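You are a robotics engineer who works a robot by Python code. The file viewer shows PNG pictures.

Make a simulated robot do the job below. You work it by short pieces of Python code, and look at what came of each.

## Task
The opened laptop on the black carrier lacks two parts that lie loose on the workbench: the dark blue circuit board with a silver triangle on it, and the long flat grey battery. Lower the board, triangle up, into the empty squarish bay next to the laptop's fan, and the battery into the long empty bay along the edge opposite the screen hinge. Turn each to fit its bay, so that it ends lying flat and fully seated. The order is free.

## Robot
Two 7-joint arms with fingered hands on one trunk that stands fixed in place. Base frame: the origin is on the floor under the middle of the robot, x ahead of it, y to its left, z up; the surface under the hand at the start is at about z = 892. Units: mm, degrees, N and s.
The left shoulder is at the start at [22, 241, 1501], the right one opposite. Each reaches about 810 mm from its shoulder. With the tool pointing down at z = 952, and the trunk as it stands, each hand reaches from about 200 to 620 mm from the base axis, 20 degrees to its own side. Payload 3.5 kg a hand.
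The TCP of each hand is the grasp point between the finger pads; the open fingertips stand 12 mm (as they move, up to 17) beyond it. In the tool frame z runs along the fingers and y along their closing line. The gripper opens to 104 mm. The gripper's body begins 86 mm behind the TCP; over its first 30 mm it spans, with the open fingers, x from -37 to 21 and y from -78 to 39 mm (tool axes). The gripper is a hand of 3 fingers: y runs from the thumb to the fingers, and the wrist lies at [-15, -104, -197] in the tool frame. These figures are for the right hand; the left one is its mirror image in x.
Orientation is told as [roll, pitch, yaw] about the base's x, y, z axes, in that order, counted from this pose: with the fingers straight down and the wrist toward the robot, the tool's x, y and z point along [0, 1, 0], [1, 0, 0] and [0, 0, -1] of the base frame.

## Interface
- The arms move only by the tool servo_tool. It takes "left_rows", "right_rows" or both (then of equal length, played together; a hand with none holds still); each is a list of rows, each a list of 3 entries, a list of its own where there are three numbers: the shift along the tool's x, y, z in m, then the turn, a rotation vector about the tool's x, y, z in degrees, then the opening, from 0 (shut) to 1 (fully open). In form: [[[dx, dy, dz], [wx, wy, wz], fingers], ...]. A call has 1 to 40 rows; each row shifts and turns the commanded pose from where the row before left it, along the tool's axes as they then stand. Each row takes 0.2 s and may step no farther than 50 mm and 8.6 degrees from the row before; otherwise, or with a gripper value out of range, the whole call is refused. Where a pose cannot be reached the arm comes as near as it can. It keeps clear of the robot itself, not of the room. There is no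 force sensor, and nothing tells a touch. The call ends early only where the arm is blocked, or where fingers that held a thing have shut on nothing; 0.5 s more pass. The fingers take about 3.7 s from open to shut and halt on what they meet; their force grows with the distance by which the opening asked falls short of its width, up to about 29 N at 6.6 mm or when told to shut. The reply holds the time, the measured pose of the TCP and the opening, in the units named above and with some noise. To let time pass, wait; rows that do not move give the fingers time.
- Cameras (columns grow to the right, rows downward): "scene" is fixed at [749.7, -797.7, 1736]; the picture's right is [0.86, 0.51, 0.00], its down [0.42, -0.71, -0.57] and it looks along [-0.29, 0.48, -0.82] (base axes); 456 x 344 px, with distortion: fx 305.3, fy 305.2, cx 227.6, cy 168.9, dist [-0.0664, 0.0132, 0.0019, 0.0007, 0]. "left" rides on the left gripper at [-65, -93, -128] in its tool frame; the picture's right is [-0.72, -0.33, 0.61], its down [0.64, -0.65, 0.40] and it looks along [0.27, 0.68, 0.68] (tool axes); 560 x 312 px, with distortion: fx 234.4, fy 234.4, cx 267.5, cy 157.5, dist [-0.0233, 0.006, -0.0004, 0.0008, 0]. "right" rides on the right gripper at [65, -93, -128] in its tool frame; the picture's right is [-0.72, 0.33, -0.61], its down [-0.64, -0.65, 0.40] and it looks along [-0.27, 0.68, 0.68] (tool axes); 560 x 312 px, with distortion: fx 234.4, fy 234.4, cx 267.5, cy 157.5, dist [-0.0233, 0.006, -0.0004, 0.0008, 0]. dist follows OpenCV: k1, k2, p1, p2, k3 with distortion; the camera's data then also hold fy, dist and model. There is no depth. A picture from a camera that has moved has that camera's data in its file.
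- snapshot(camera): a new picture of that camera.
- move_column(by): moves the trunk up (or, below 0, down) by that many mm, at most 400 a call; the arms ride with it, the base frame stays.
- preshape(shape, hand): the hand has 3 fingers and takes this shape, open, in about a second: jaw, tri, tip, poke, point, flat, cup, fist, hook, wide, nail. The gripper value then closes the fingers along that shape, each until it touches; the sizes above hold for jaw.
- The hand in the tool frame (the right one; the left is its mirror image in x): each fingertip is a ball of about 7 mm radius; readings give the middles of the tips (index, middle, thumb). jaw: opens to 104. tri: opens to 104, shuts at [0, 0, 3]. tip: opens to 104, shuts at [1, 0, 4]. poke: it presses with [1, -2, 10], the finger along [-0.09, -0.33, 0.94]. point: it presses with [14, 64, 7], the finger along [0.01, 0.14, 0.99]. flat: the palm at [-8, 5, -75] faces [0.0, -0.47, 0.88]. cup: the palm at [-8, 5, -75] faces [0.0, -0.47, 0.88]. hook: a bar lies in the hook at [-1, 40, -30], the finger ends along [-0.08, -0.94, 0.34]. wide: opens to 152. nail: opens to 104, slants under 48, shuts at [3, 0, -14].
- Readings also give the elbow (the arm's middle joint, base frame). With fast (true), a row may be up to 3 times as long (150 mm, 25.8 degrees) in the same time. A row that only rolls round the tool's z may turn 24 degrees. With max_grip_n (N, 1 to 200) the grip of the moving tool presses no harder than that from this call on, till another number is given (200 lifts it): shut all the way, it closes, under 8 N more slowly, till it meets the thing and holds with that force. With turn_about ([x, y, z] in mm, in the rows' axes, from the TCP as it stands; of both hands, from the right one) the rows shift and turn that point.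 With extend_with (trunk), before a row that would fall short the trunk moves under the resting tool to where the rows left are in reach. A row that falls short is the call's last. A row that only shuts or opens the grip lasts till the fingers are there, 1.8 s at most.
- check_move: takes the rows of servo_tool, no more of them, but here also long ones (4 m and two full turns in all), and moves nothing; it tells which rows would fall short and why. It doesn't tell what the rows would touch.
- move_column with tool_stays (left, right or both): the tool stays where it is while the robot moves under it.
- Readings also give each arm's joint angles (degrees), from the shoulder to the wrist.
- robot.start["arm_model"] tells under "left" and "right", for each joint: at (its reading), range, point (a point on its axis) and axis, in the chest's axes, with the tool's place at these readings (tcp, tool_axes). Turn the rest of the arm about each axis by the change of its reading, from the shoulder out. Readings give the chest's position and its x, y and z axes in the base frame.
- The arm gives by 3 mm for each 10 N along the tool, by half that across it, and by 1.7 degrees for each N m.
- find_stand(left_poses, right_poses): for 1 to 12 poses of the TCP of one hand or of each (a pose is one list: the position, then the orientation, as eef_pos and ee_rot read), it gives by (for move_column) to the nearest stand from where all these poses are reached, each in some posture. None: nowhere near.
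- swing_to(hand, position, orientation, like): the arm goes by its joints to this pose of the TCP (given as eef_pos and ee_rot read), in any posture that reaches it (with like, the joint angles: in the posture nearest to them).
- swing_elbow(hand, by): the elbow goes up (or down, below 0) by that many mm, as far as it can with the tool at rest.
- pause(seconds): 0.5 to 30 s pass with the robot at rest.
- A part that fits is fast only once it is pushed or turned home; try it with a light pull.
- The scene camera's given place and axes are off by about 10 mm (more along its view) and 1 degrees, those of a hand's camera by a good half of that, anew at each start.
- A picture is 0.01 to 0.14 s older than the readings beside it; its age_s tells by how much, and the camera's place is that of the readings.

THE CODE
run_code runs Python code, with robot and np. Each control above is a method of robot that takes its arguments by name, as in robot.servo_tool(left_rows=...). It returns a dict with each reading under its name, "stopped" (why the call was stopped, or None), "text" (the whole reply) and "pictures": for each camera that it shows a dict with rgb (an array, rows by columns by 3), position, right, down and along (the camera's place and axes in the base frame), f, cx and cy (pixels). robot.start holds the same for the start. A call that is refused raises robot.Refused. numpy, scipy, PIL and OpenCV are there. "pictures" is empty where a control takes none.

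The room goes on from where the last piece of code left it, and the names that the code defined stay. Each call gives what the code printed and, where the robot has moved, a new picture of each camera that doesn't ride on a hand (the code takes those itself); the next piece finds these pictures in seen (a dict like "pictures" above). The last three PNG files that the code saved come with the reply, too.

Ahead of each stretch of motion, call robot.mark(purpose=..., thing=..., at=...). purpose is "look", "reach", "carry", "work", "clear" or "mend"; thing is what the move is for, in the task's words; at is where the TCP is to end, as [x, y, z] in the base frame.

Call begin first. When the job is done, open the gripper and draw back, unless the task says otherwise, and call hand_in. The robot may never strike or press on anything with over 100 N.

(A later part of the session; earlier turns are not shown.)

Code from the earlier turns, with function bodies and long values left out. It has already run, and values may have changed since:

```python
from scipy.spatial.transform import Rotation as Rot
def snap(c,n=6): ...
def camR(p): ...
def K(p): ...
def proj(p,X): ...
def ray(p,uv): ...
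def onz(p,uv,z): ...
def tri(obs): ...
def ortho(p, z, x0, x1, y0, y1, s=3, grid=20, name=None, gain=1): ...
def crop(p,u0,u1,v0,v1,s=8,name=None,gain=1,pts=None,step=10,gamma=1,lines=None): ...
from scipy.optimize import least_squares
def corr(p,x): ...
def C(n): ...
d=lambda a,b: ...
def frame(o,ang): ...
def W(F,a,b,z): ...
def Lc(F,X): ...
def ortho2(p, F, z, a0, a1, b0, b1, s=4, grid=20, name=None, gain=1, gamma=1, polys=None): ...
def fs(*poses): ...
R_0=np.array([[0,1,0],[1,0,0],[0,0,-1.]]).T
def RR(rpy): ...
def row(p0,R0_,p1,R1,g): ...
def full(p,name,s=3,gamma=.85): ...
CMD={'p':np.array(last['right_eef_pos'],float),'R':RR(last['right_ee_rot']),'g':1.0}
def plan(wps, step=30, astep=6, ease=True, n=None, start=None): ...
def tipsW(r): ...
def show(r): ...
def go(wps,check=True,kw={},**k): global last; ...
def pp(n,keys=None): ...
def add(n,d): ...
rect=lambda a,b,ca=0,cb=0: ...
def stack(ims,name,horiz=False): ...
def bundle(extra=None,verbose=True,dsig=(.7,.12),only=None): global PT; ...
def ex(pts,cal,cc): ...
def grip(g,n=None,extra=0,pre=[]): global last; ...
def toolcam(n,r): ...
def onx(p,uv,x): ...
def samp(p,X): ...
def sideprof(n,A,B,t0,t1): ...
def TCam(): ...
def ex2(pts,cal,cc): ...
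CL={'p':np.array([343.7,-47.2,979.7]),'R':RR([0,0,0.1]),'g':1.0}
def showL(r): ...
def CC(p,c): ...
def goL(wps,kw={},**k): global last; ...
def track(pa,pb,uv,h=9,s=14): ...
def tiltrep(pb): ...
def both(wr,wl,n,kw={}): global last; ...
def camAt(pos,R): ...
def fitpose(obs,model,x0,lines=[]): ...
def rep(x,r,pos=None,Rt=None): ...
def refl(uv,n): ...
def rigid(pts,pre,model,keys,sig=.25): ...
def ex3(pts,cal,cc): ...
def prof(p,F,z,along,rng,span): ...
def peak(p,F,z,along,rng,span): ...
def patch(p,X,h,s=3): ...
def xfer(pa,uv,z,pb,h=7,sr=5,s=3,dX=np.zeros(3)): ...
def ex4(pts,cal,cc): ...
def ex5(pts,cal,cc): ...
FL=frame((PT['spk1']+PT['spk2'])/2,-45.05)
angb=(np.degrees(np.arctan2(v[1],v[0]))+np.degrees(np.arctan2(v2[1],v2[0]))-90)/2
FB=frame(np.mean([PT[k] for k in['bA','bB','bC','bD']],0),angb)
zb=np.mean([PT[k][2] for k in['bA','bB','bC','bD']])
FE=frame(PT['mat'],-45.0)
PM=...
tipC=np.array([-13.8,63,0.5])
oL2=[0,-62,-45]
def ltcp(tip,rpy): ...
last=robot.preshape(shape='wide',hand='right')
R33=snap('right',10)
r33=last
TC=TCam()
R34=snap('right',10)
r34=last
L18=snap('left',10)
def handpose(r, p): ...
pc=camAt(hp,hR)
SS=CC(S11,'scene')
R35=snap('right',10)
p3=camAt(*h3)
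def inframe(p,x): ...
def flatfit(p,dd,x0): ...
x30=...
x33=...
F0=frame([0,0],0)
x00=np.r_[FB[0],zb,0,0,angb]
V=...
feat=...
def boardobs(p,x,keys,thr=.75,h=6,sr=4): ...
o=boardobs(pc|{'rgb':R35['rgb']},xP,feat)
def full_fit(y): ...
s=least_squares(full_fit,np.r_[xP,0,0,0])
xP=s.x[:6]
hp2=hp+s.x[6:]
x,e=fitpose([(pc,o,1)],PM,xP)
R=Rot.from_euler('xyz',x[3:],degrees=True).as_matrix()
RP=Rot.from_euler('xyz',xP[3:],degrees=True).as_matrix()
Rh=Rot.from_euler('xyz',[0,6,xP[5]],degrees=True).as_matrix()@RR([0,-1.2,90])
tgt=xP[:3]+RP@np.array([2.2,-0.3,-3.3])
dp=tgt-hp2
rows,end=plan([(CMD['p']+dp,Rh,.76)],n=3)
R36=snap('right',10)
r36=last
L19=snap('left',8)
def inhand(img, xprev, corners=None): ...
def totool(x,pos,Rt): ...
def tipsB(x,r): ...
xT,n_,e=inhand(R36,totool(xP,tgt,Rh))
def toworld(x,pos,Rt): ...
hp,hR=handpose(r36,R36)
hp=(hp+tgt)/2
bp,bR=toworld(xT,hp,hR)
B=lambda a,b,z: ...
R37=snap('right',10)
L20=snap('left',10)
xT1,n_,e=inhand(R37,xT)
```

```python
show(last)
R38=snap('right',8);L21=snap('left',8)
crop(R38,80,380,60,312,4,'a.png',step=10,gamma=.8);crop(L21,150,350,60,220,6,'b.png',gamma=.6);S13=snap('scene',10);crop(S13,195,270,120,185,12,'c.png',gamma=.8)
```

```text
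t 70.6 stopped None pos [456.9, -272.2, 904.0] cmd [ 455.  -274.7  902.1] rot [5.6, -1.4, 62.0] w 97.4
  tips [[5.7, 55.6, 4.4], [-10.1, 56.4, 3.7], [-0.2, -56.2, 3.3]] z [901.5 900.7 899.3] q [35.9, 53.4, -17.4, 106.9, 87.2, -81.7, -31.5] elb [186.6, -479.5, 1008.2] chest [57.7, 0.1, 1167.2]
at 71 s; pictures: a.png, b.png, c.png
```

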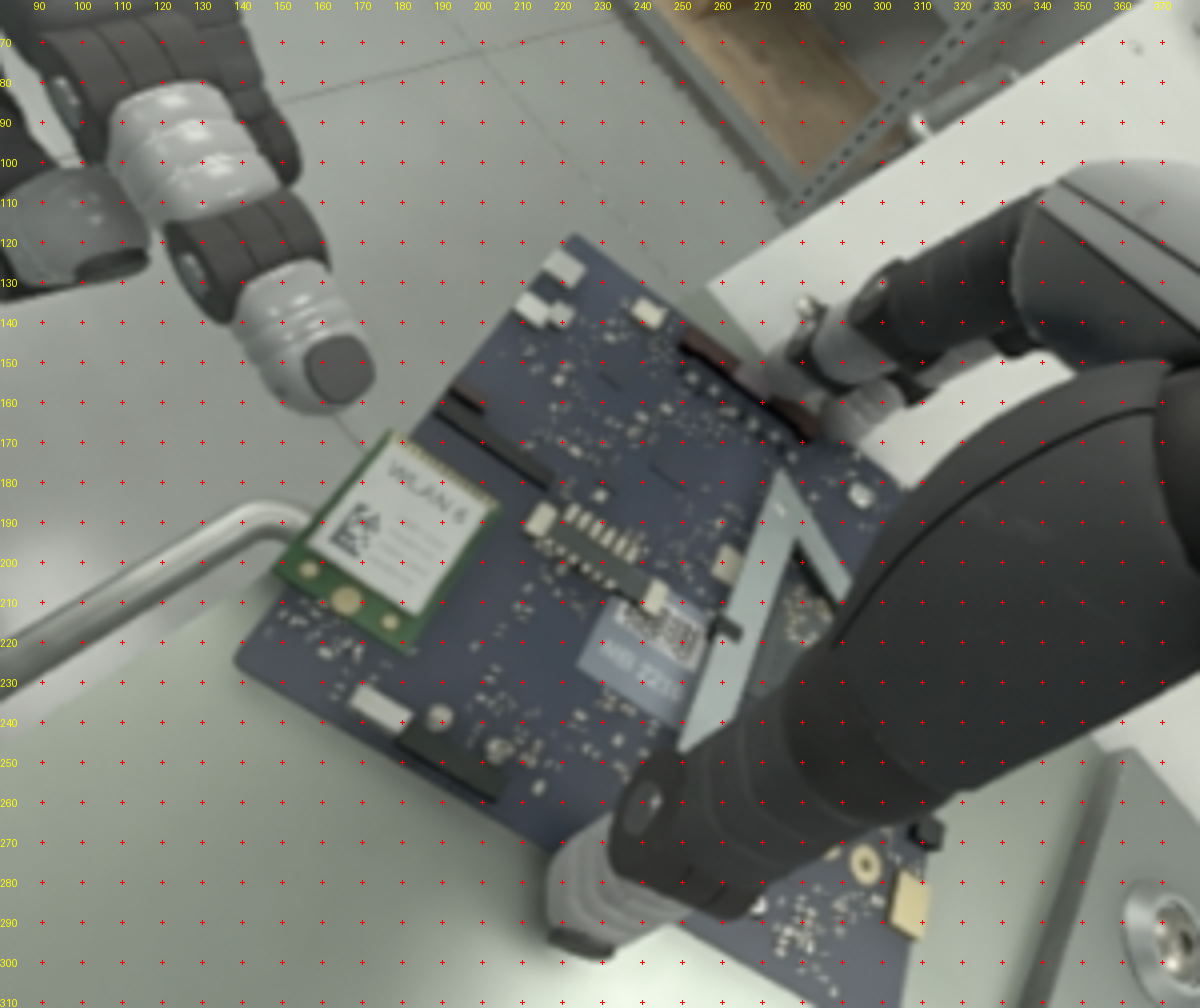

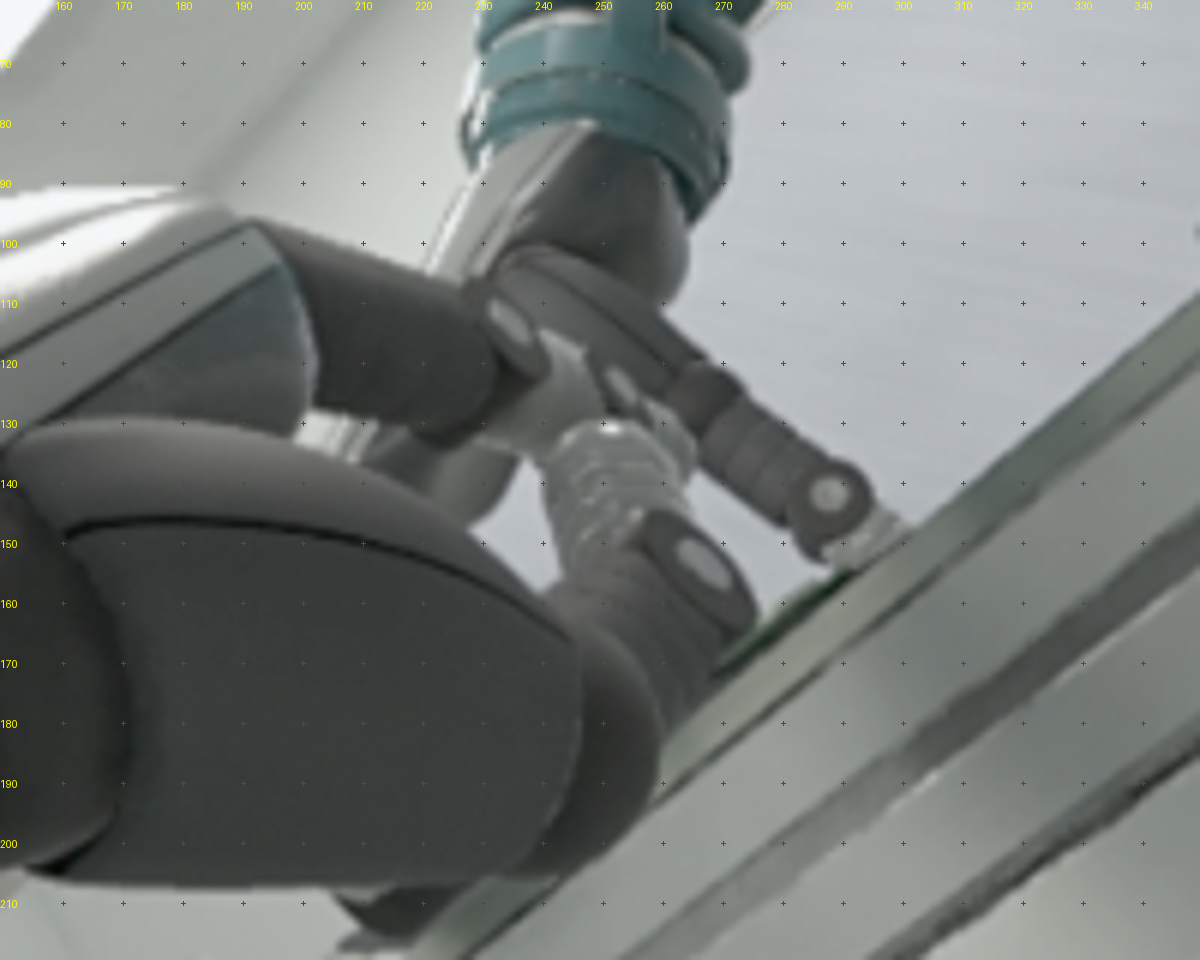

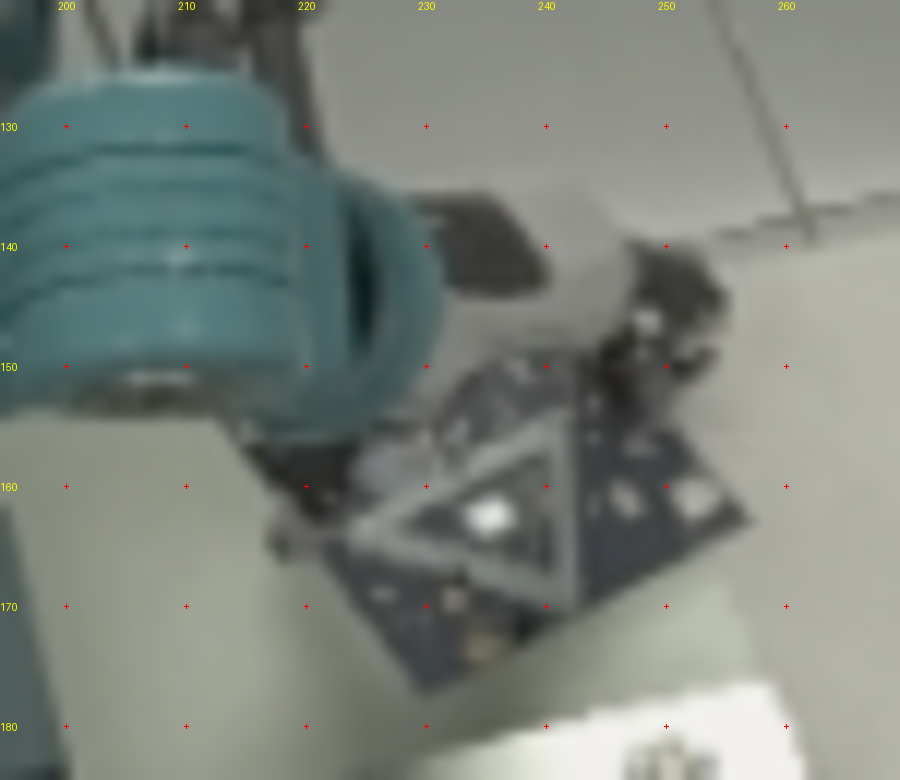

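```python
r38=last;hp,hR=handpose(r38,R38);hp=(hp+tgt)/2;p38=camAt(hp,hR)|{'rgb':R38['rgb']}
x38=flatfit(p38,{'bA':(223.3,117),'bD':(136.8,224.8),'w3':(174.5,236.5),'w4':(220.2,126.3),'c3':(294.7,183),'c1':(189.3,238.5)},[455,-270,893,0,0,-27])
o=boardobs(p38,x38,feat);o.update({'bA':(223.3,117),'bD':(136.8,224.8)});x38=flatfit(p38,o,x38)
print(onz(CC(S13,'scene'),[(257.3,162.7),(230,177.6)],zb),onz(p38,(255.5,131),891.3+x38[2]-zb),PT['mat'])
ortho2(inframe(p38,x38),F0,3.3,-80,-10,-60,15,10,10,'a.png',gain=1.3,polys=[rect(60.55,54.5)])
# left fingertip in the picture
lt=np.array([378.2,-260.2,923.4]);print(proj(p38,lt),Lc(frame(x38,x38[5]),lt),Lc(frame(x38,x38[5]),onz(p38,(158.5,149),923.4)[0]))
for nm,uv,tip in [('119',(289.8,130),r34['right_fingertips'][0]),('106',(283.3,137.5),r36['right_fingertips'][0]),('125',(291,128.5),r33['right_fingertips'][0])]:
    q=onx(TC,[uv],13.5)[0];dv=np.array(tip)-q;print(nm,np.round(q,1),round(np.hypot(dv[1],dv[2]),1),round(np.degrees(np.arctan2(dv[1],dv[2])),1))
def Rlean(lean,yaw=45.0): return Rot.from_euler('xyz',[0,-lean,yaw-90],degrees=True).as_matrix()@RR([0,0,90])
for lean in [22,24,26,28,30,32]:
    rows,_=plan([([520,-450,1010],Rlean(15),1),(W(FL,85,80,990),Rlean(lean),1),(W(FL,87,80,966),Rlean(lean),1)])
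    print(lean,robot.check_move(right_rows=rows)['text'][:230].split('\n')[0])
stack([crop(p_,265,335,100,175,8,gamma=.7) for p_ in [R34,R36]],'b.png',True)
```

```text
[ 456.1 -271.5  892.5  -27.3] [-0.4  0.  -0.  -0.1 -0.1 -0.5  0.3  0.2  0.1 -0.2  0.1  0.5]
[ 456.2 -271.3  892.1  -27.2] [-0.1  0.1 -0.2 -0.2  0.2 -0.1 -0.1 -0.1 -0.1  0.1  0.  -0.2  0.1  0.
  0.1  0.1 -0.1  0.1  0.1  0.1 -0.4  0.1  0.3 -0.1]
[[ 534.9826804  -249.54990941  893.39760847]
 [ 485.64355625 -346.60389288  893.39760847]] [[ 461.32429132 -196.80631851  890.04070584]] [ 462.14923256 -195.36507442  891.28298525]
[[160.10468476 147.50308183]] [-74.44478238 -25.82451604 923.4       ] [-74.49556454 -27.11262457 923.4       ]
119 [ 13.5  61.  -16.3] 15.7 14.4
106 [ 13.5  54.9 -10.6] 14.6 30.2
125 [ 13.5  62.4 -17.2] 15.6 12.6
22 right hand would fall short: row 15, 16 (row 15: the arm is stretched; short by 4.0 mm and 0.0 degrees; the last pose is in reach with the trunk moved by -50.0 mm; with extend_with the robot looks for a place from which the rows a
24 right hand would fall short: row 16 (row 16: the arm is stretched; short by 5.0 mm and 0.0 degrees; the last pose is in reach with the trunk moved by -50.0 mm; with extend_with the robot looks for a place from which the rows are i
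26 every row is in reach
28 every row is in reach
30 every row is in reach
32 every row is in reach
at 71 s; pictures: scene, a.png, b.png
```

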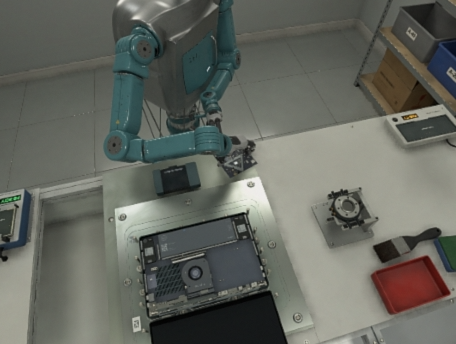

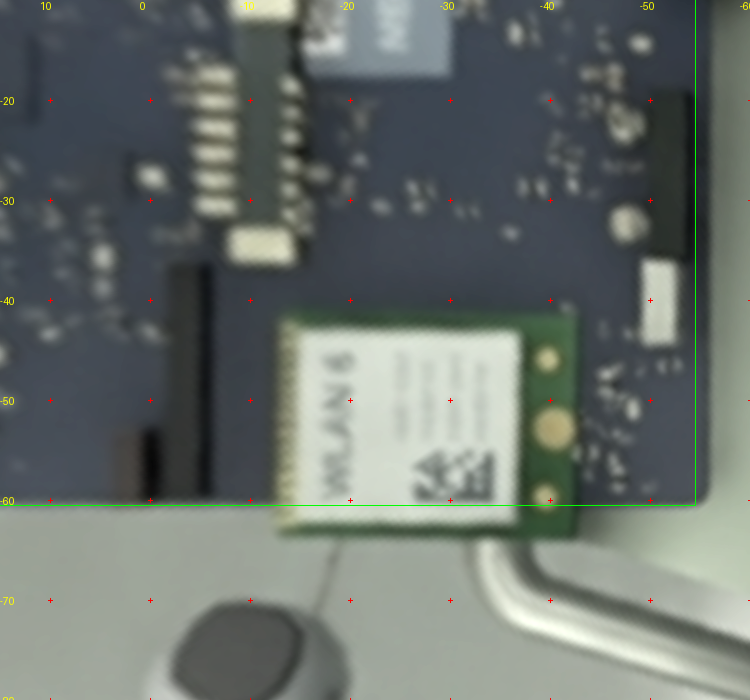

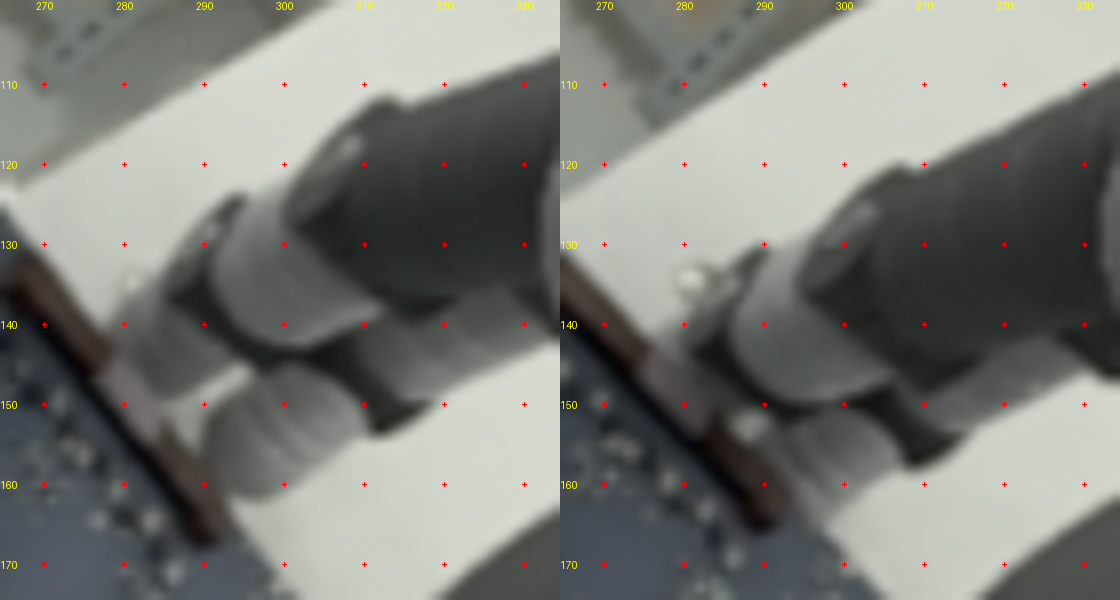

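```python
pR=snap('right');pL=snap('left');pS=snap('scene')
full(pR,'a.png',2);full(pL,'b.png',2);full(pS,'c.png',3)
print(PM); print(tipC, oL2, x38)
print(feat)
```

```text
{'bA': (-60.55, 54.5, 0), 'bB': (60.55, 54.5, 0), 'bC': (60.55, -54.5, 0), 'bD': (-60.55, -54.5, 0), 'w1': (np.float64(46.68), np.float64(43.88), np.float64(3.39)), 'w2': (np.float64(36.24), np.float64(27.26), np.float64(2.6)), 'w3': (np.float64(-40.47034622746996), np.float64(-50.492721859722664), np.float64(2.9902131101940066)), 'w4': (np.float64(-57.21871687709439), np.float64(40.70844544965586), np.float64(2.9614963044955034)), 't1': (np.float64(2.17), np.float64(30.19), np.float64(5.17)), 't2': (np.float64(63.97), np.float64(-5.37), np.float64(4.46)), 't3': (np.float64(4.95), np.float64(-47.95), np.float64(4.18)), 'i1': (np.float64(10.6), np.float64(18.12), np.float64(4.84)), 'i2': (np.float64(51.87), np.float64(-4.41), np.float64(2.67)), 'i3': (np.float64(10.29), np.float64(-33.92), np.float64(5.22)), 'wl1': (np.float64(-57.68), np.float64(-7.69), np.float64(2.99)), 'wl2': (np.float64(-39.43), np.float64(-7.41), np.float64(4.32)), 'wl3': (np.float64(-38.37), np.float64(-30.13), np.float64(3.58)), 'wl4': (np.float64(-57.33), np.float64(-29.9), np.float64(3.07)), 'lil': (np.float64(-10.26), np.float64(47.22), np.float64(3.84)), 'c1': (np.float64(-32.22552843354266), np.float64(-47.57045870355284), np.float64(2.7773481732722654)), 'c2': (np.float64(-22.426585504743667), np.float64(-47.27060794428194), np.float64(2.7585665322513138)), 'c3': (np.float64(23.55786979713979), np.float64(40.41754312342666), np.float64(2.3475167761270366)), 'w5': (np.float64(-37.744001309540245), np.float64(45.36218157443975), np.float64(2.3386931002638156)), 'w6': (np.float64(-57.008832311467685), np.float64(27.34642239140348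), np.float64(2.5086283344637823)), 'cn2': (np.float64(-9.627160679558862), np.float64(-10.096093989625038), np.float64(1.183500226989282)), 'lb': (np.float64(-16.47586246911425), np.float64(-27.784118606581597), np.float64(-0.11644191957656165)), 'tc1': (np.float64(4.088224239238592), np.float64(28.5918497823007), np.float64(4.190046146951739)), 'ic3': (np.float64(12.174525210271694), np.float64(-32.46801317270307), np.float64(4.235309735186818))}
[-13.8  63.    0.5] [0, -62, -45] [ 456.21440691 -271.27626145  892.13831432    0.            0.
  -27.21208342]
{'c1': ((176, 240.5), 2.5), 'c2': ((190, 249), 2.5), 'c3': ((284.7, 186), 2.5), 'w5': ((235.3, 137), 2.5), 'w3': ((160.7, 237.3), 3.3), 'w4': ((214.8, 123.8), 2.5), 'w6': ((206.5, 134.3), 2.5), 'cn1': ((205, 190), 3), 'cn2': ((231.8, 210.7), 3), 'lb': ((212, 227.3), 0.2), 'tc1': ((266, 181), 4.6), 'ic3': ((245, 256), 4.6)}
at 71 s; pictures: a.png, b.png, c.png
```

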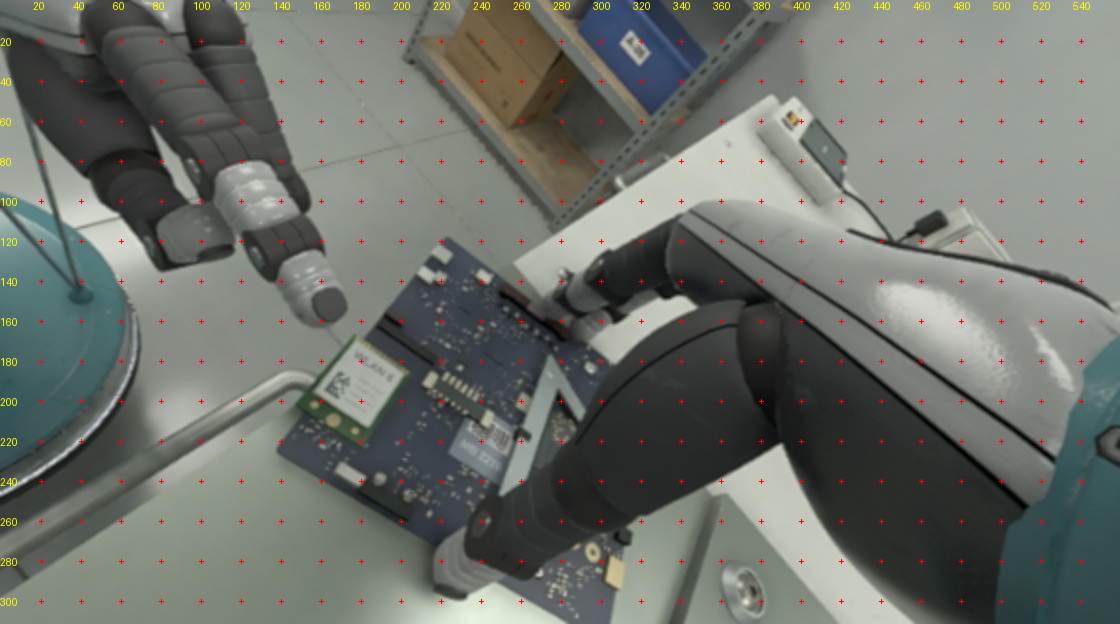

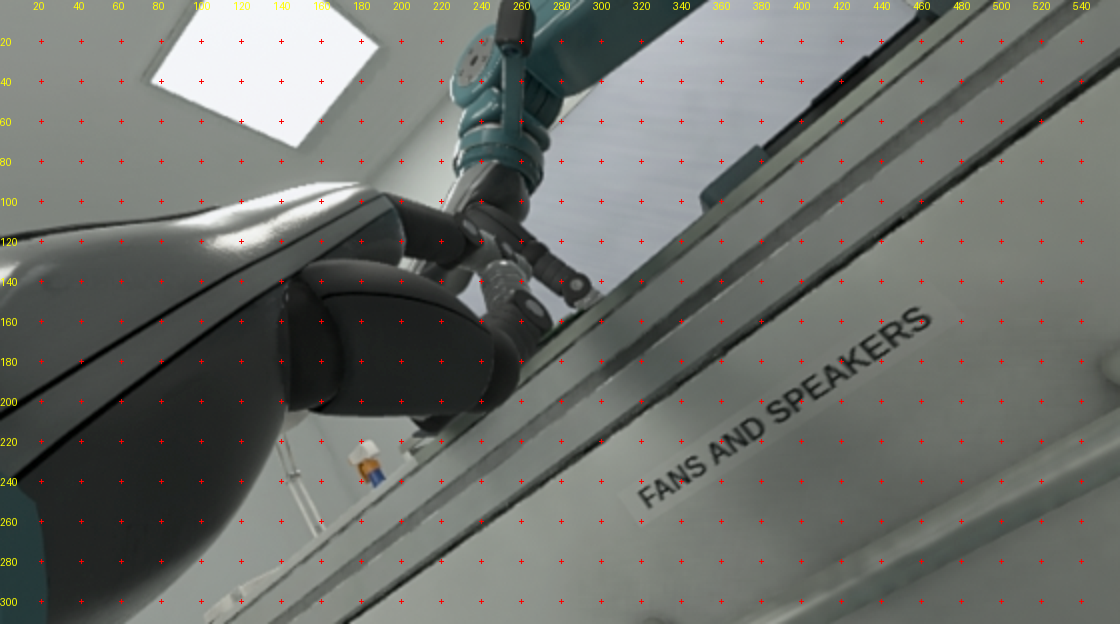

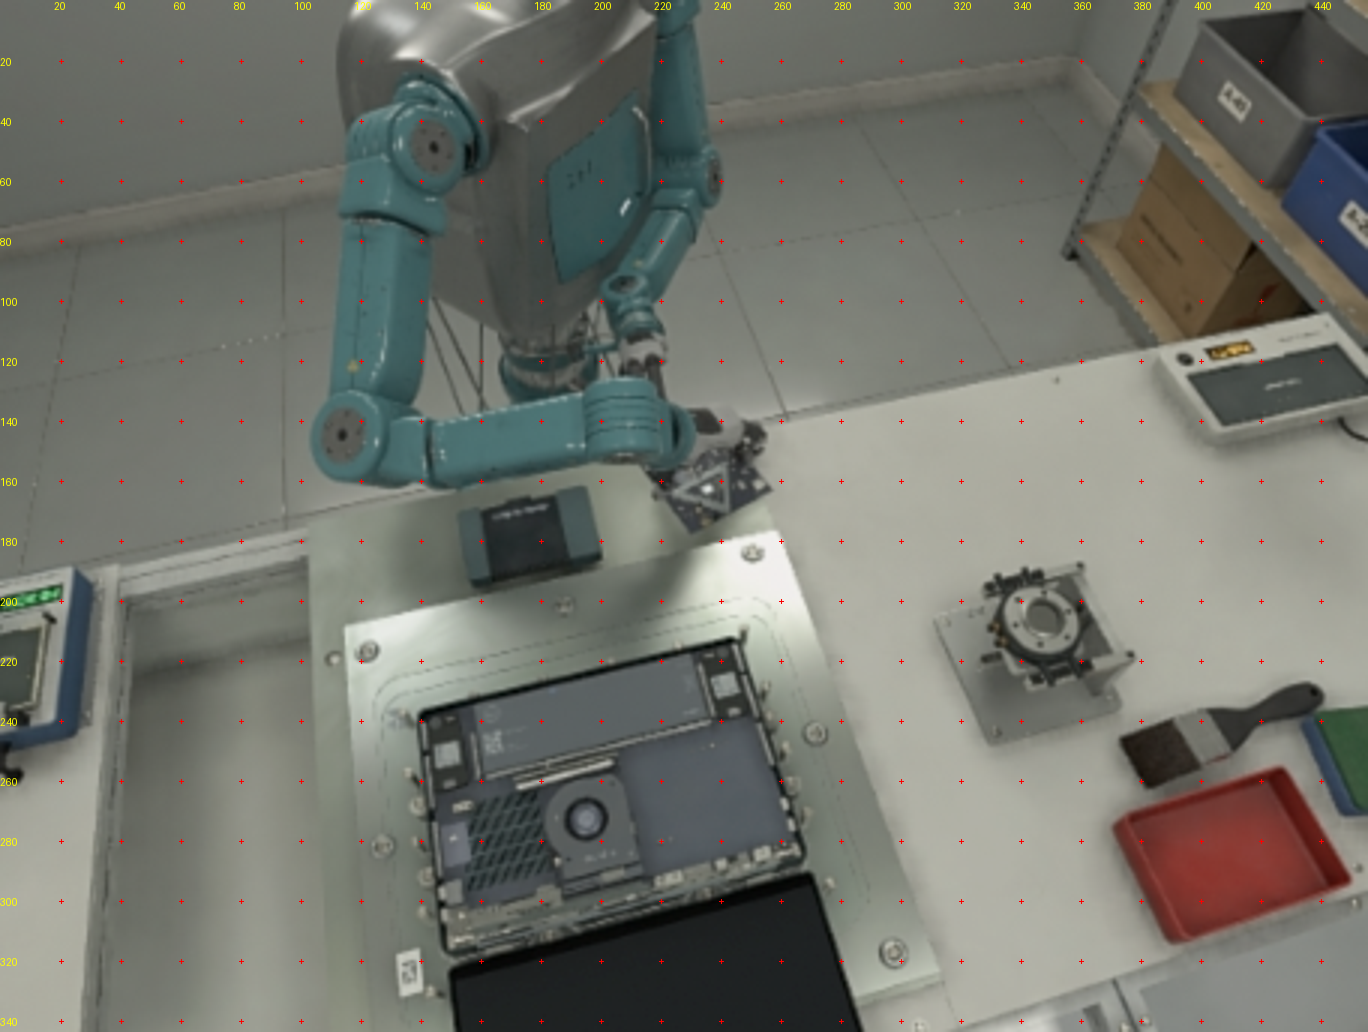

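```python
p39=CC(pR,'right')
print(p39['position'],p38['position'])
p39=dict(p38,rgb=pR['rgb'])
FB=frame(x38[:2],x38[5])
A=ortho2(p39,FB,x38[2],-90,10,-70,70,6,10,None,gain=1.3,polys=[rect(121.1,109,0,0)] if False else None)
B=ortho2(p39,FB,x38[2]+3.3,-90,10,-70,70,6,10,None,gain=1.3)
stack([A,B],'a.png')
crop(p39,120,240,110,260,8,'b.png')
```

```text
[ 361.85749515 -333.21377185 1035.57343606] [ 363.64136996 -332.73817623 1035.40184827]
at 71 s; pictures: a.png, b.png
```

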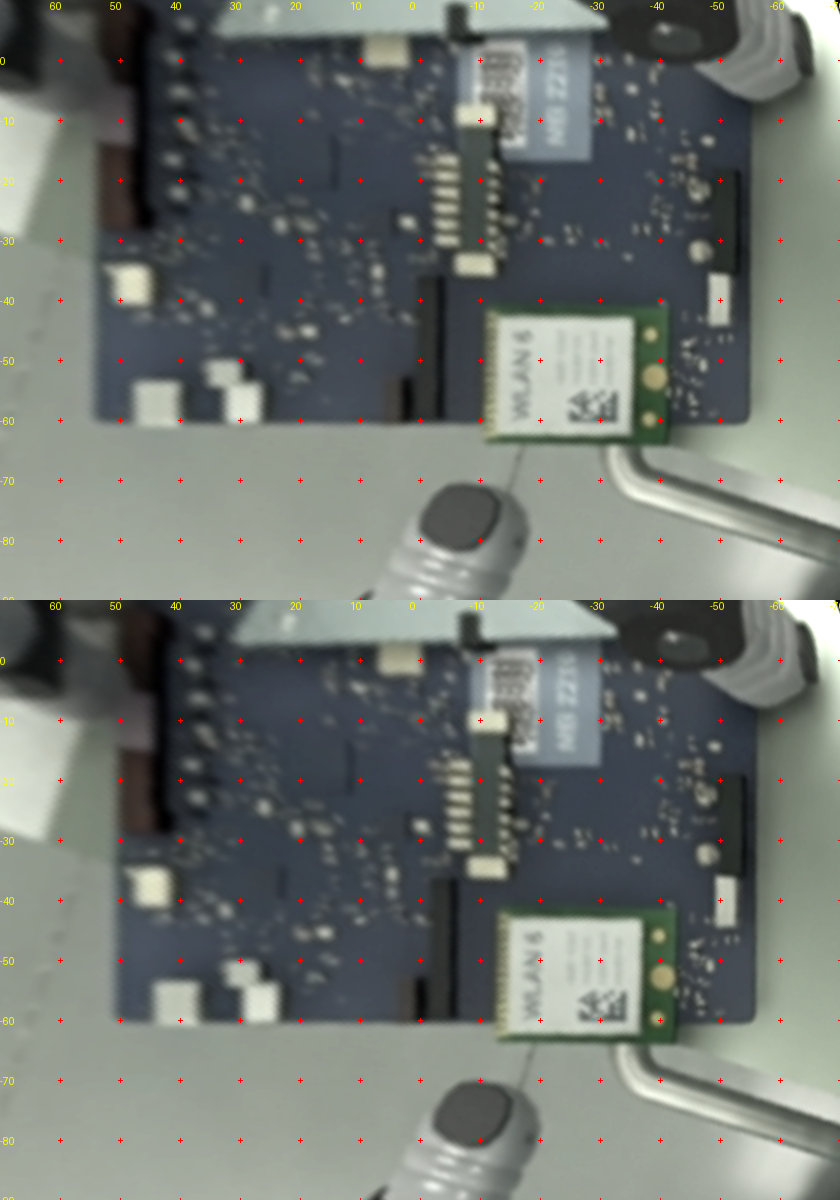

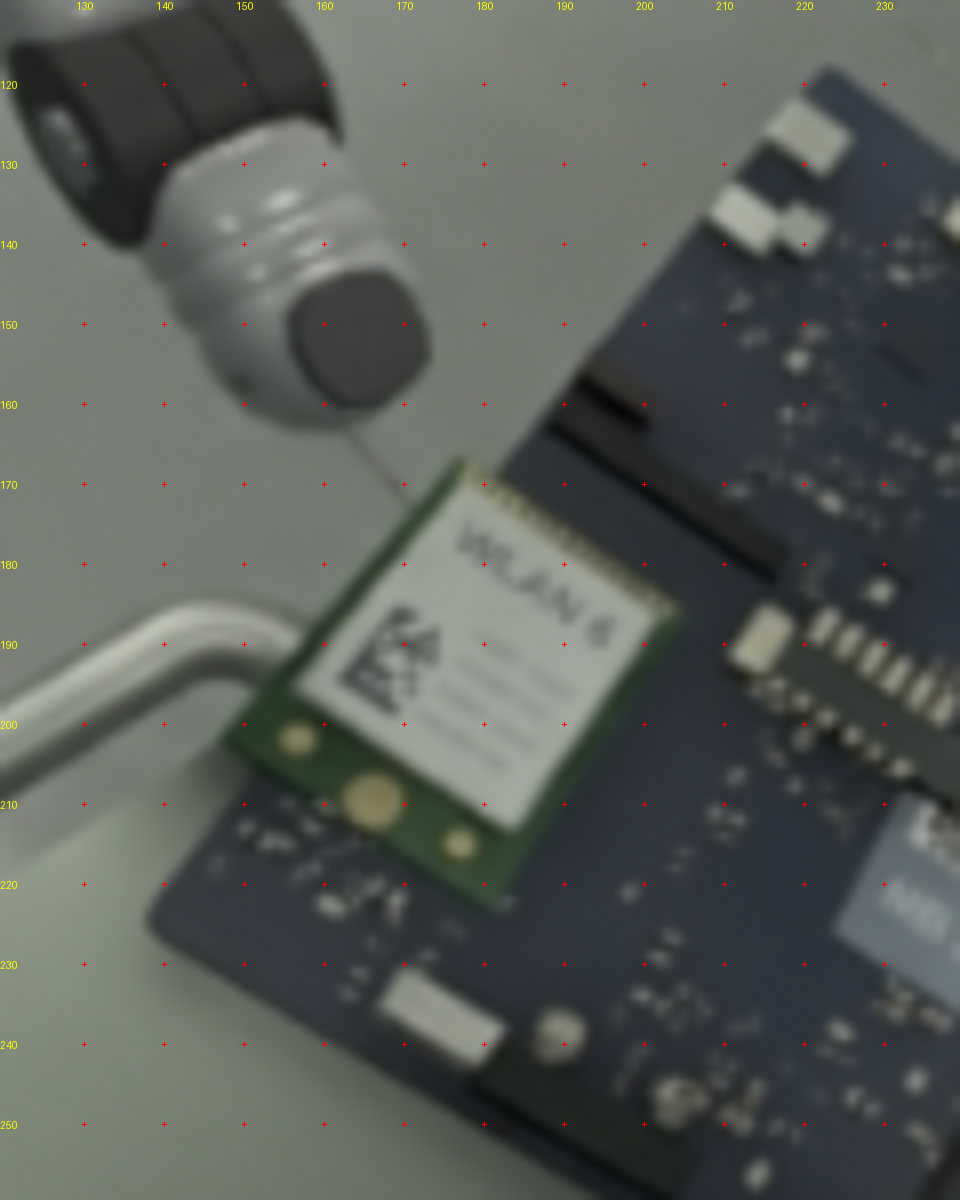

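```python
off=np.array([-0.8,-1.4,-1.3])
tipnow=CL['p']+CL['R']@tipC
print(tipnow,proj(p39,tipnow+off),Lc(FB,tipnow+off))
t1=W(FB,-74.5,-27.5,904)-off*[1,1,0]
t2=W(FB,-73,-27.5,898.8)-off*[1,1,0]
t3=W(FB,-68,-27.5,898.5)-off*[1,1,0]
robot.mark(purpose='mend',thing='the small card on the circuit board',at=list(map(float,ltcp(t3,oL2))))
r=goL([(ltcp(t1,oL2),oL2,1),(ltcp(t2,oL2),oL2,1),(ltcp(t3,oL2),oL2,1)],n=9)
pR=snap('right');p40=dict(p38,rgb=pR['rgb'])
A=ortho2(p40,FB,x38[2],-90,10,-70,70,6,10,None,gain=1.3)
B=ortho2(p40,FB,x38[2]+3.3,-90,10,-70,70,6,10,None,gain=1.3)
stack([A,B],'a.png')
```

```text
[ 376.75797153 -261.00004684  921.23999903] [[153.44463608 153.29065783]] [-75.43261354 -28.80630869 919.93999903]
  left [374.1, -232.0, 842.2] [ 372.5 -232.3  843.1] [-0.1, -62.1, -45.1] tips [[385.7, -262.1, 898.8], [343.2, -185.7, 863.9], [354.5, -238.6, 882.4]] [24.5, -1.0, -78.6, 85.0, -92.9, -34.3, 105.3]
at 73 s; pictures: scene, a.png
```

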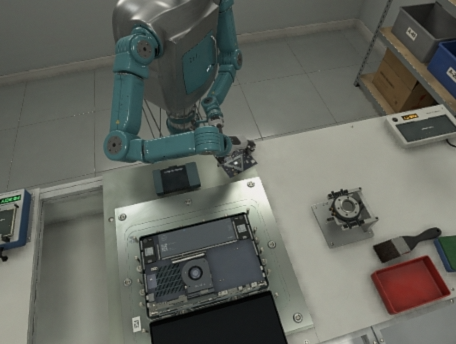

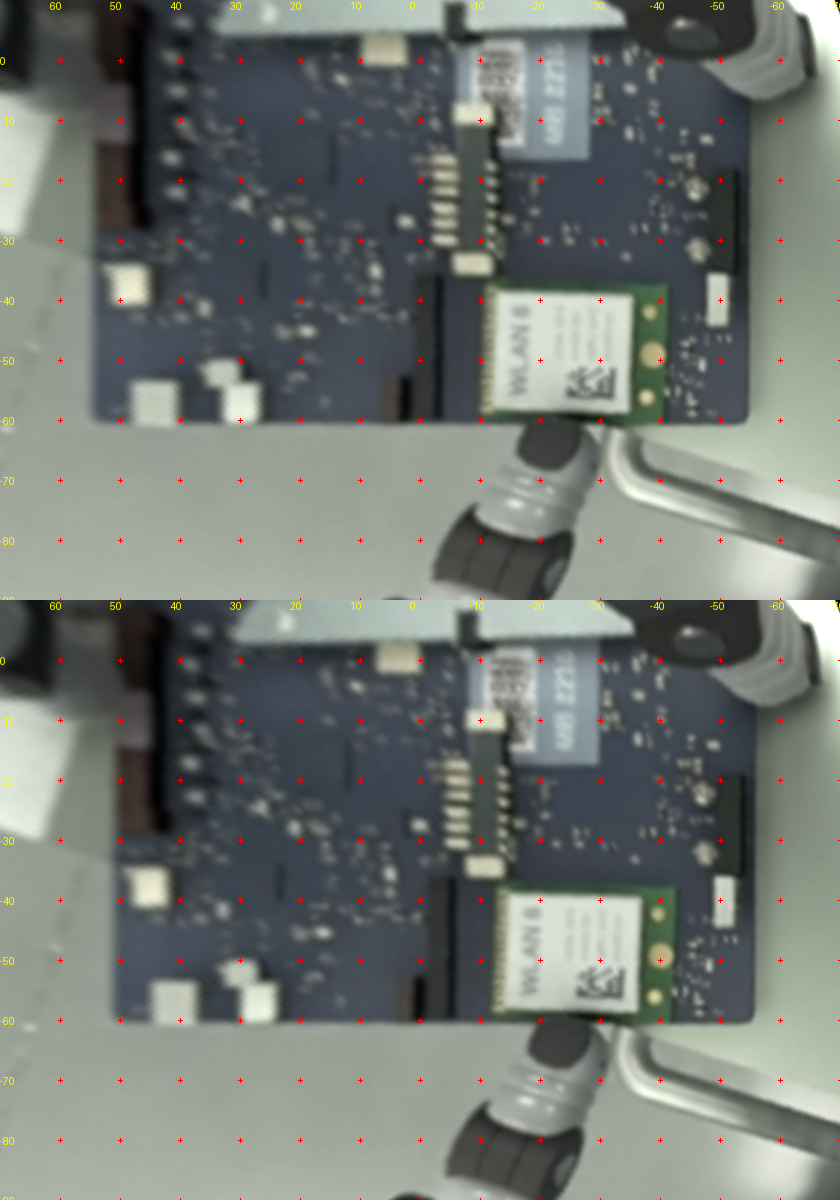

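```python
print(last['right_fingertips'],last['right_eef_pos'],CMD['p'])
cB=np.array([456.9,-270.0,893.4]);yawB=-27.2
RB0=Rot.from_euler('z',yawB,degrees=True).as_matrix()
eo=np.r_[FE[0],891.3];eax=np.r_[FE[2],0]
def tilted(th):
    Q=Rot.from_rotvec(-np.radians(th)*eax).as_matrix()
    return eo+Q@(cB-eo),Q@RB0
def grasp(c,RB,dl=14,zt=-8,xt=-1.2,ph=0):
    a,b,n=RB.T;d=np.radians(dl)
    z=-(np.cos(d)*n+np.sin(d)*b);R=np.c_[np.cross(a,z),a,z]
    R=R@Rot.from_euler('x',ph,degrees=True).as_matrix()
    return c-0.6*n-R@np.array([xt,0,zt]),R
c9,R9=tilted(9)
print(c9,[np.round(c9+R9@np.array(PM[k]),1) for k in ['bA','bB','bC','bD']])
gp,gR=grasp(c9,R9)
print(gp,Rot.from_matrix(gR@R_0.T).as_euler('xyz',degrees=True))
for t in [(6,67.5,-2),(-11,67.5,-2),(0,-67.5,-4.6),(65,-93,-128),(-15,-104,-197)]:
    X=gp+gR@np.array(t);print(np.round(X,1),np.round(Lc(FE,X),1))
FBw=frame(cB,yawB)
tp=W(FBw,-56,49,906);print(tp,Lc(FE,tp))
tipnow=CL['p']+CL['R']@tipC
wr=[(CMD['p']+[0,0,8],CMD['R'],0.68),(CMD['p']+[0,0,20],RR([3,-2,45]),0.78),(gp+[0,0,14],RR([-12,-7,-15]),0.86),(gp+[0,0,5],gR,0.86)]
wl=[(ltcp(W(FBw,-80,-15,905),oL2),oL2,1),(ltcp(W(FBw,-75,40,911),oL2),oL2,1),(ltcp(W(FBw,-58,49,911),oL2),oL2,1),(ltcp(tp,oL2),oL2,1)]
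a,ea=plan(wr,n=20);b,eb=plan(wl,n=12,start=CL);b=b+[[[0,0,0],[0,0,0],1]]*8
print(robot.check_move(right_rows=a,left_rows=b)['text'])
print(max(np.linalg.norm(r_[1]) for r_ in a))
```

```text
[[6.4, 56.5, 3.8], [-10.1, 56.4, 3.7], [0.0, -57.8, 2.1]] [456.8, -272.3, 903.6] [ 454.96021516 -274.70064632  902.10085906]
[ 456.24058016 -269.34058016  901.04930439] [array([ 427.9, -193.8,  889.4]), array([ 534.6, -248.2,  907.5]), array([ 484.5, -344.8,  912.7]), array([ 377.8, -290.5,  894.6])]
[ 456.84321934 -270.98140919  892.54003223] [-16.77194683  -8.5658421  -26.99236692]
[ 519.2 -295.6  902.8] [111.2 -30.6 902.8]
[ 511.1 -309.8  907.6] [115.6 -46.3 907.6]
[ 397.4 -239.2  886.8] [-14.8 -76.8 886.8]
[ 406.1 -133.9  981.3] [-83.1   3.9 981.3]
[ 358.9 -173.4 1067.8] [ -88.6  -57.5 1067.8]
[ 429.49048152 -200.82111379  906.        ] [-19.23522188 -26.95122677 906.        ]
every row is in reach
left fingertips at the last pose, as now bent (base frame): [[431.0, -200.0, 906.0], [388.0, -124.0, 872.0], [400.0, -176.0, 891.0]]
right fingertips at the last pose, as now bent (base frame): [[511.0, -291.0, 900.0], [504.0, -306.0, 905.0], [408.0, -245.0, 887.0]]
5.946294309708394
at 73 s; pictures: scene
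```

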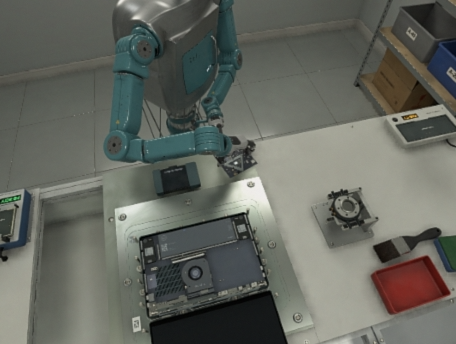

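```python
oR=np.array([2.1,2.4,0.3]);oLf=np.array([1.5,0.5,0])
g0=gp-oR
wr=[(CMD['p']+[0,0,8],CMD['R'],0.67),(CMD['p']+[0,0,20],RR([3,-2,45]),0.78),(g0+[0,0,18],RR([-12,-7,-15]),0.86),(g0+[0,0,5],gR,0.86)]
wl=[(ltcp(W(FBw,*q),oL2)-oLf,oL2,1) for q in [(-80,-15,905),(-75,40,911),(-59,49,911),(-56,49,905.5)]]
a,ea=plan(wr,n=20);b,eb=plan(wl,n=12,start=CL);b=b+[[[0,0,0],[0,0,0],1]]*8
robot.mark(purpose='reach',thing='dark blue circuit board',at=list(map(float,gp+[0,0,5])))
r=robot.servo_tool(right_rows=a,left_rows=b);last=r
if not r['stopped']: CMD.update(ea);CL.update(eb)
else: print(r['text'])
show(r);showL(r)
pR=snap('right');pL=snap('left');full(pR,'a.png',3);full(pL,'b.png',2)
```

```text
t 77.2 stopped None pos [457.8, -272.3, 897.9] cmd [ 454.7 -273.4  897.2] rot [-16.8, -8.7, -27.0] w 132.0
  tips [[6.1, 72.3, -5.6], [-11.2, 72.0, -5.0], [-0.3, -72.4, -5.6]] z [912.4 916.7 892.3] q [79.5, 47.9, -88.1, 129.0, 30.0, -115.0, 94.6] elb [286.6, -443.0, 1088.7] chest [57.7, -0.2, 1167.2]
  left [418.3, -170.6, 851.1] [ 416.5 -170.3  850.1] [-0.2, -62.1, -45.1] tips [[429.9, -200.6, 907.7], [387.5, -124.2, 872.8], [398.7, -177.1, 891.3]] [28.1, 9.3, -74.6, 93.2, -88.9, -30.0, 107.4]
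at 77 s; pictures: scene, a.png, b.png
```

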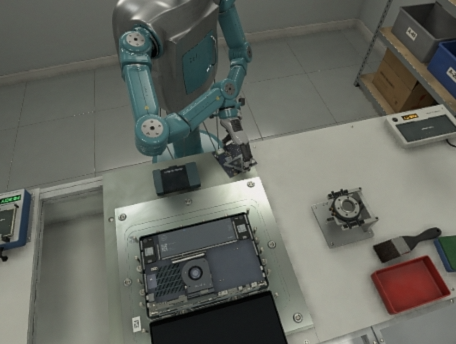

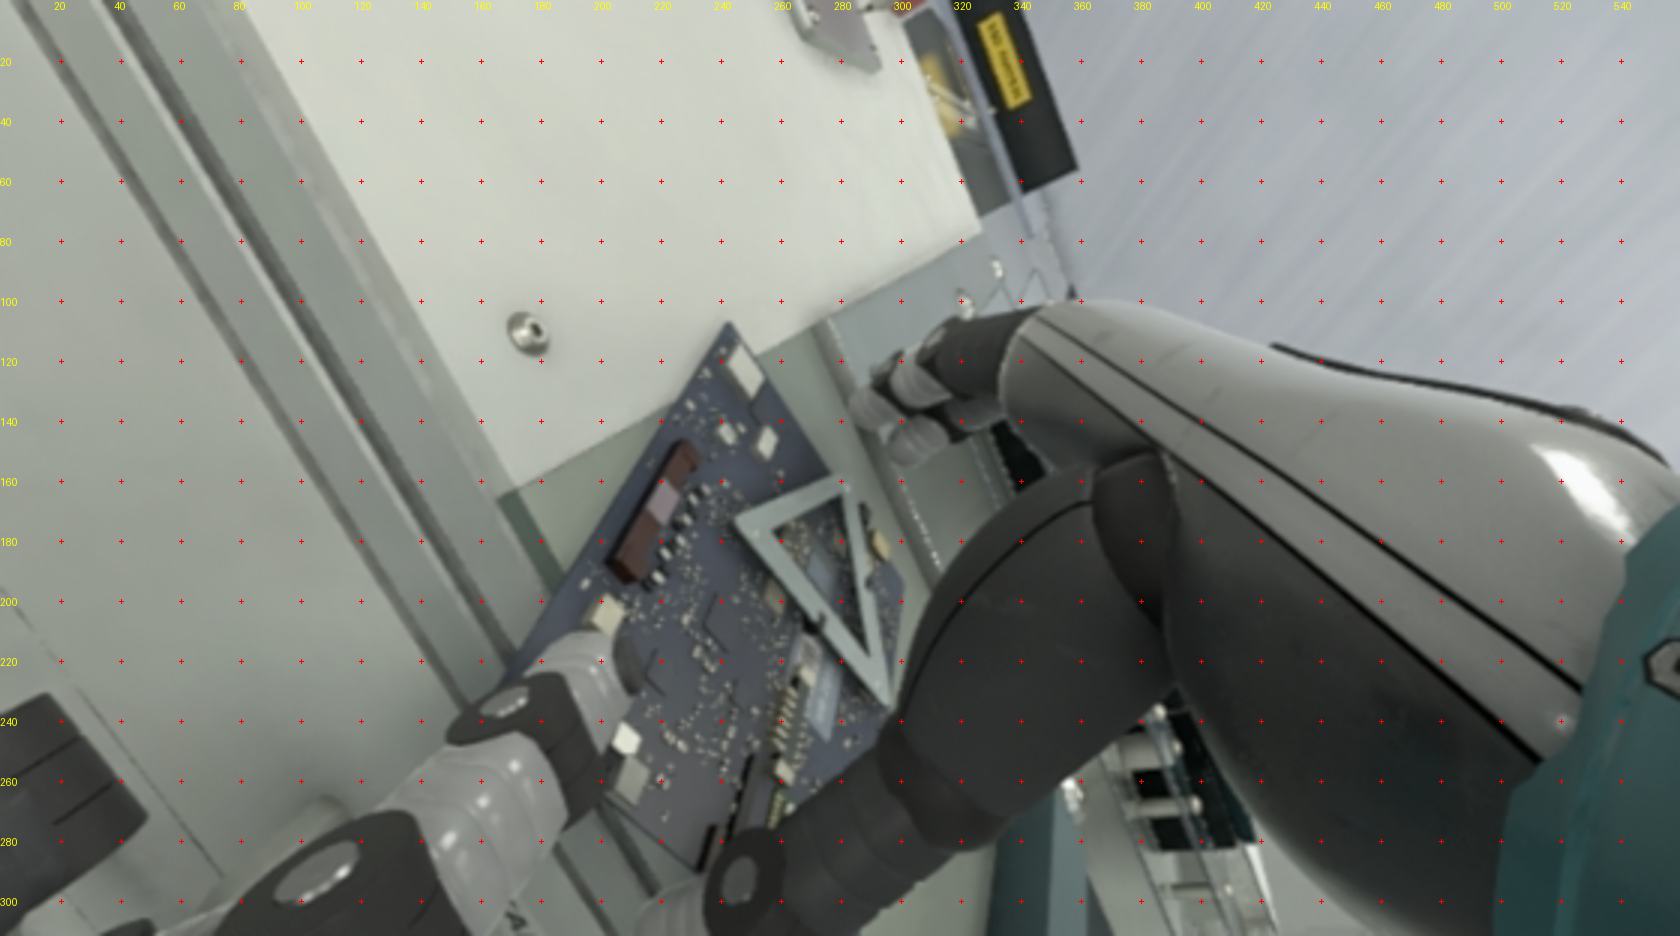

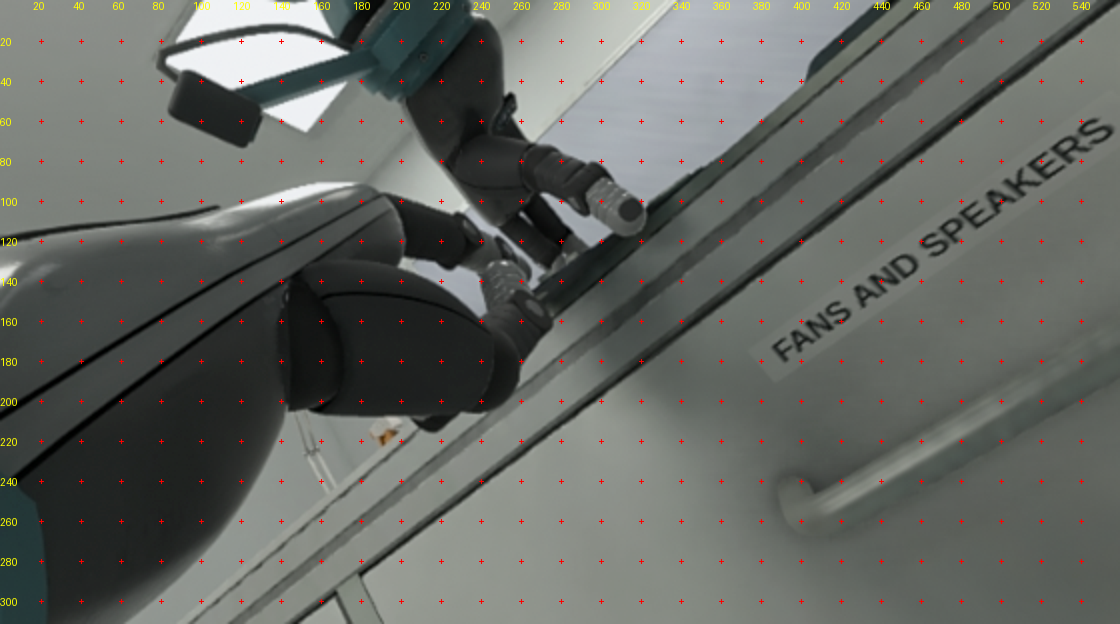

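```python
p41=CC(pR,'right');r41=last
x41=np.r_[cB,0,0,yawB]
def Bpts(x,keys):
    R=Rot.from_euler('xyz',x[3:],degrees=True).as_matrix();return np.array([x[:3]+R@np.array(PM[k]) for k in keys])
keys=['bA','bB','bC','bD','bA']
fk=['w1','w2','w4','w5','w6','t1','t2','t3','i1','i2','i3','lil','c3','cn2','lb']
print(dict(zip(fk,np.round(proj(p41,Bpts(x41,fk)),1).tolist())))
tipL=CL['p']+CL['R']@tipC+oLf
crop(p41,160,320,95,312,7,'a.png',gain=1.2,pts=np.r_[proj(p41,Bpts(x41,fk)),proj(p41,tipL),proj(p41,tipsW(last))],lines=[proj(p41,Bpts(x41,keys))])
```

```text
{'w1': [245.1, 120.6], 'w2': [252.4, 144.5], 'w4': [186.7, 240.3], 'w5': [197.2, 201.7], 'w6': [204.7, 255.6], 't1': [240.4, 169.7], 't2': [280.1, 153.0], 't3': [293.4, 234.0], 'i1': [252.9, 173.9], 'i2': [275.8, 161.0], 'i3': [287.5, 218.3], 'lil': [216.6, 163.9], 'c3': [237.9, 141.1], 'cn2': [263.1, 221.8], 'lb': [272.2, 244.3]}
at 77 s; pictures: a.png
```

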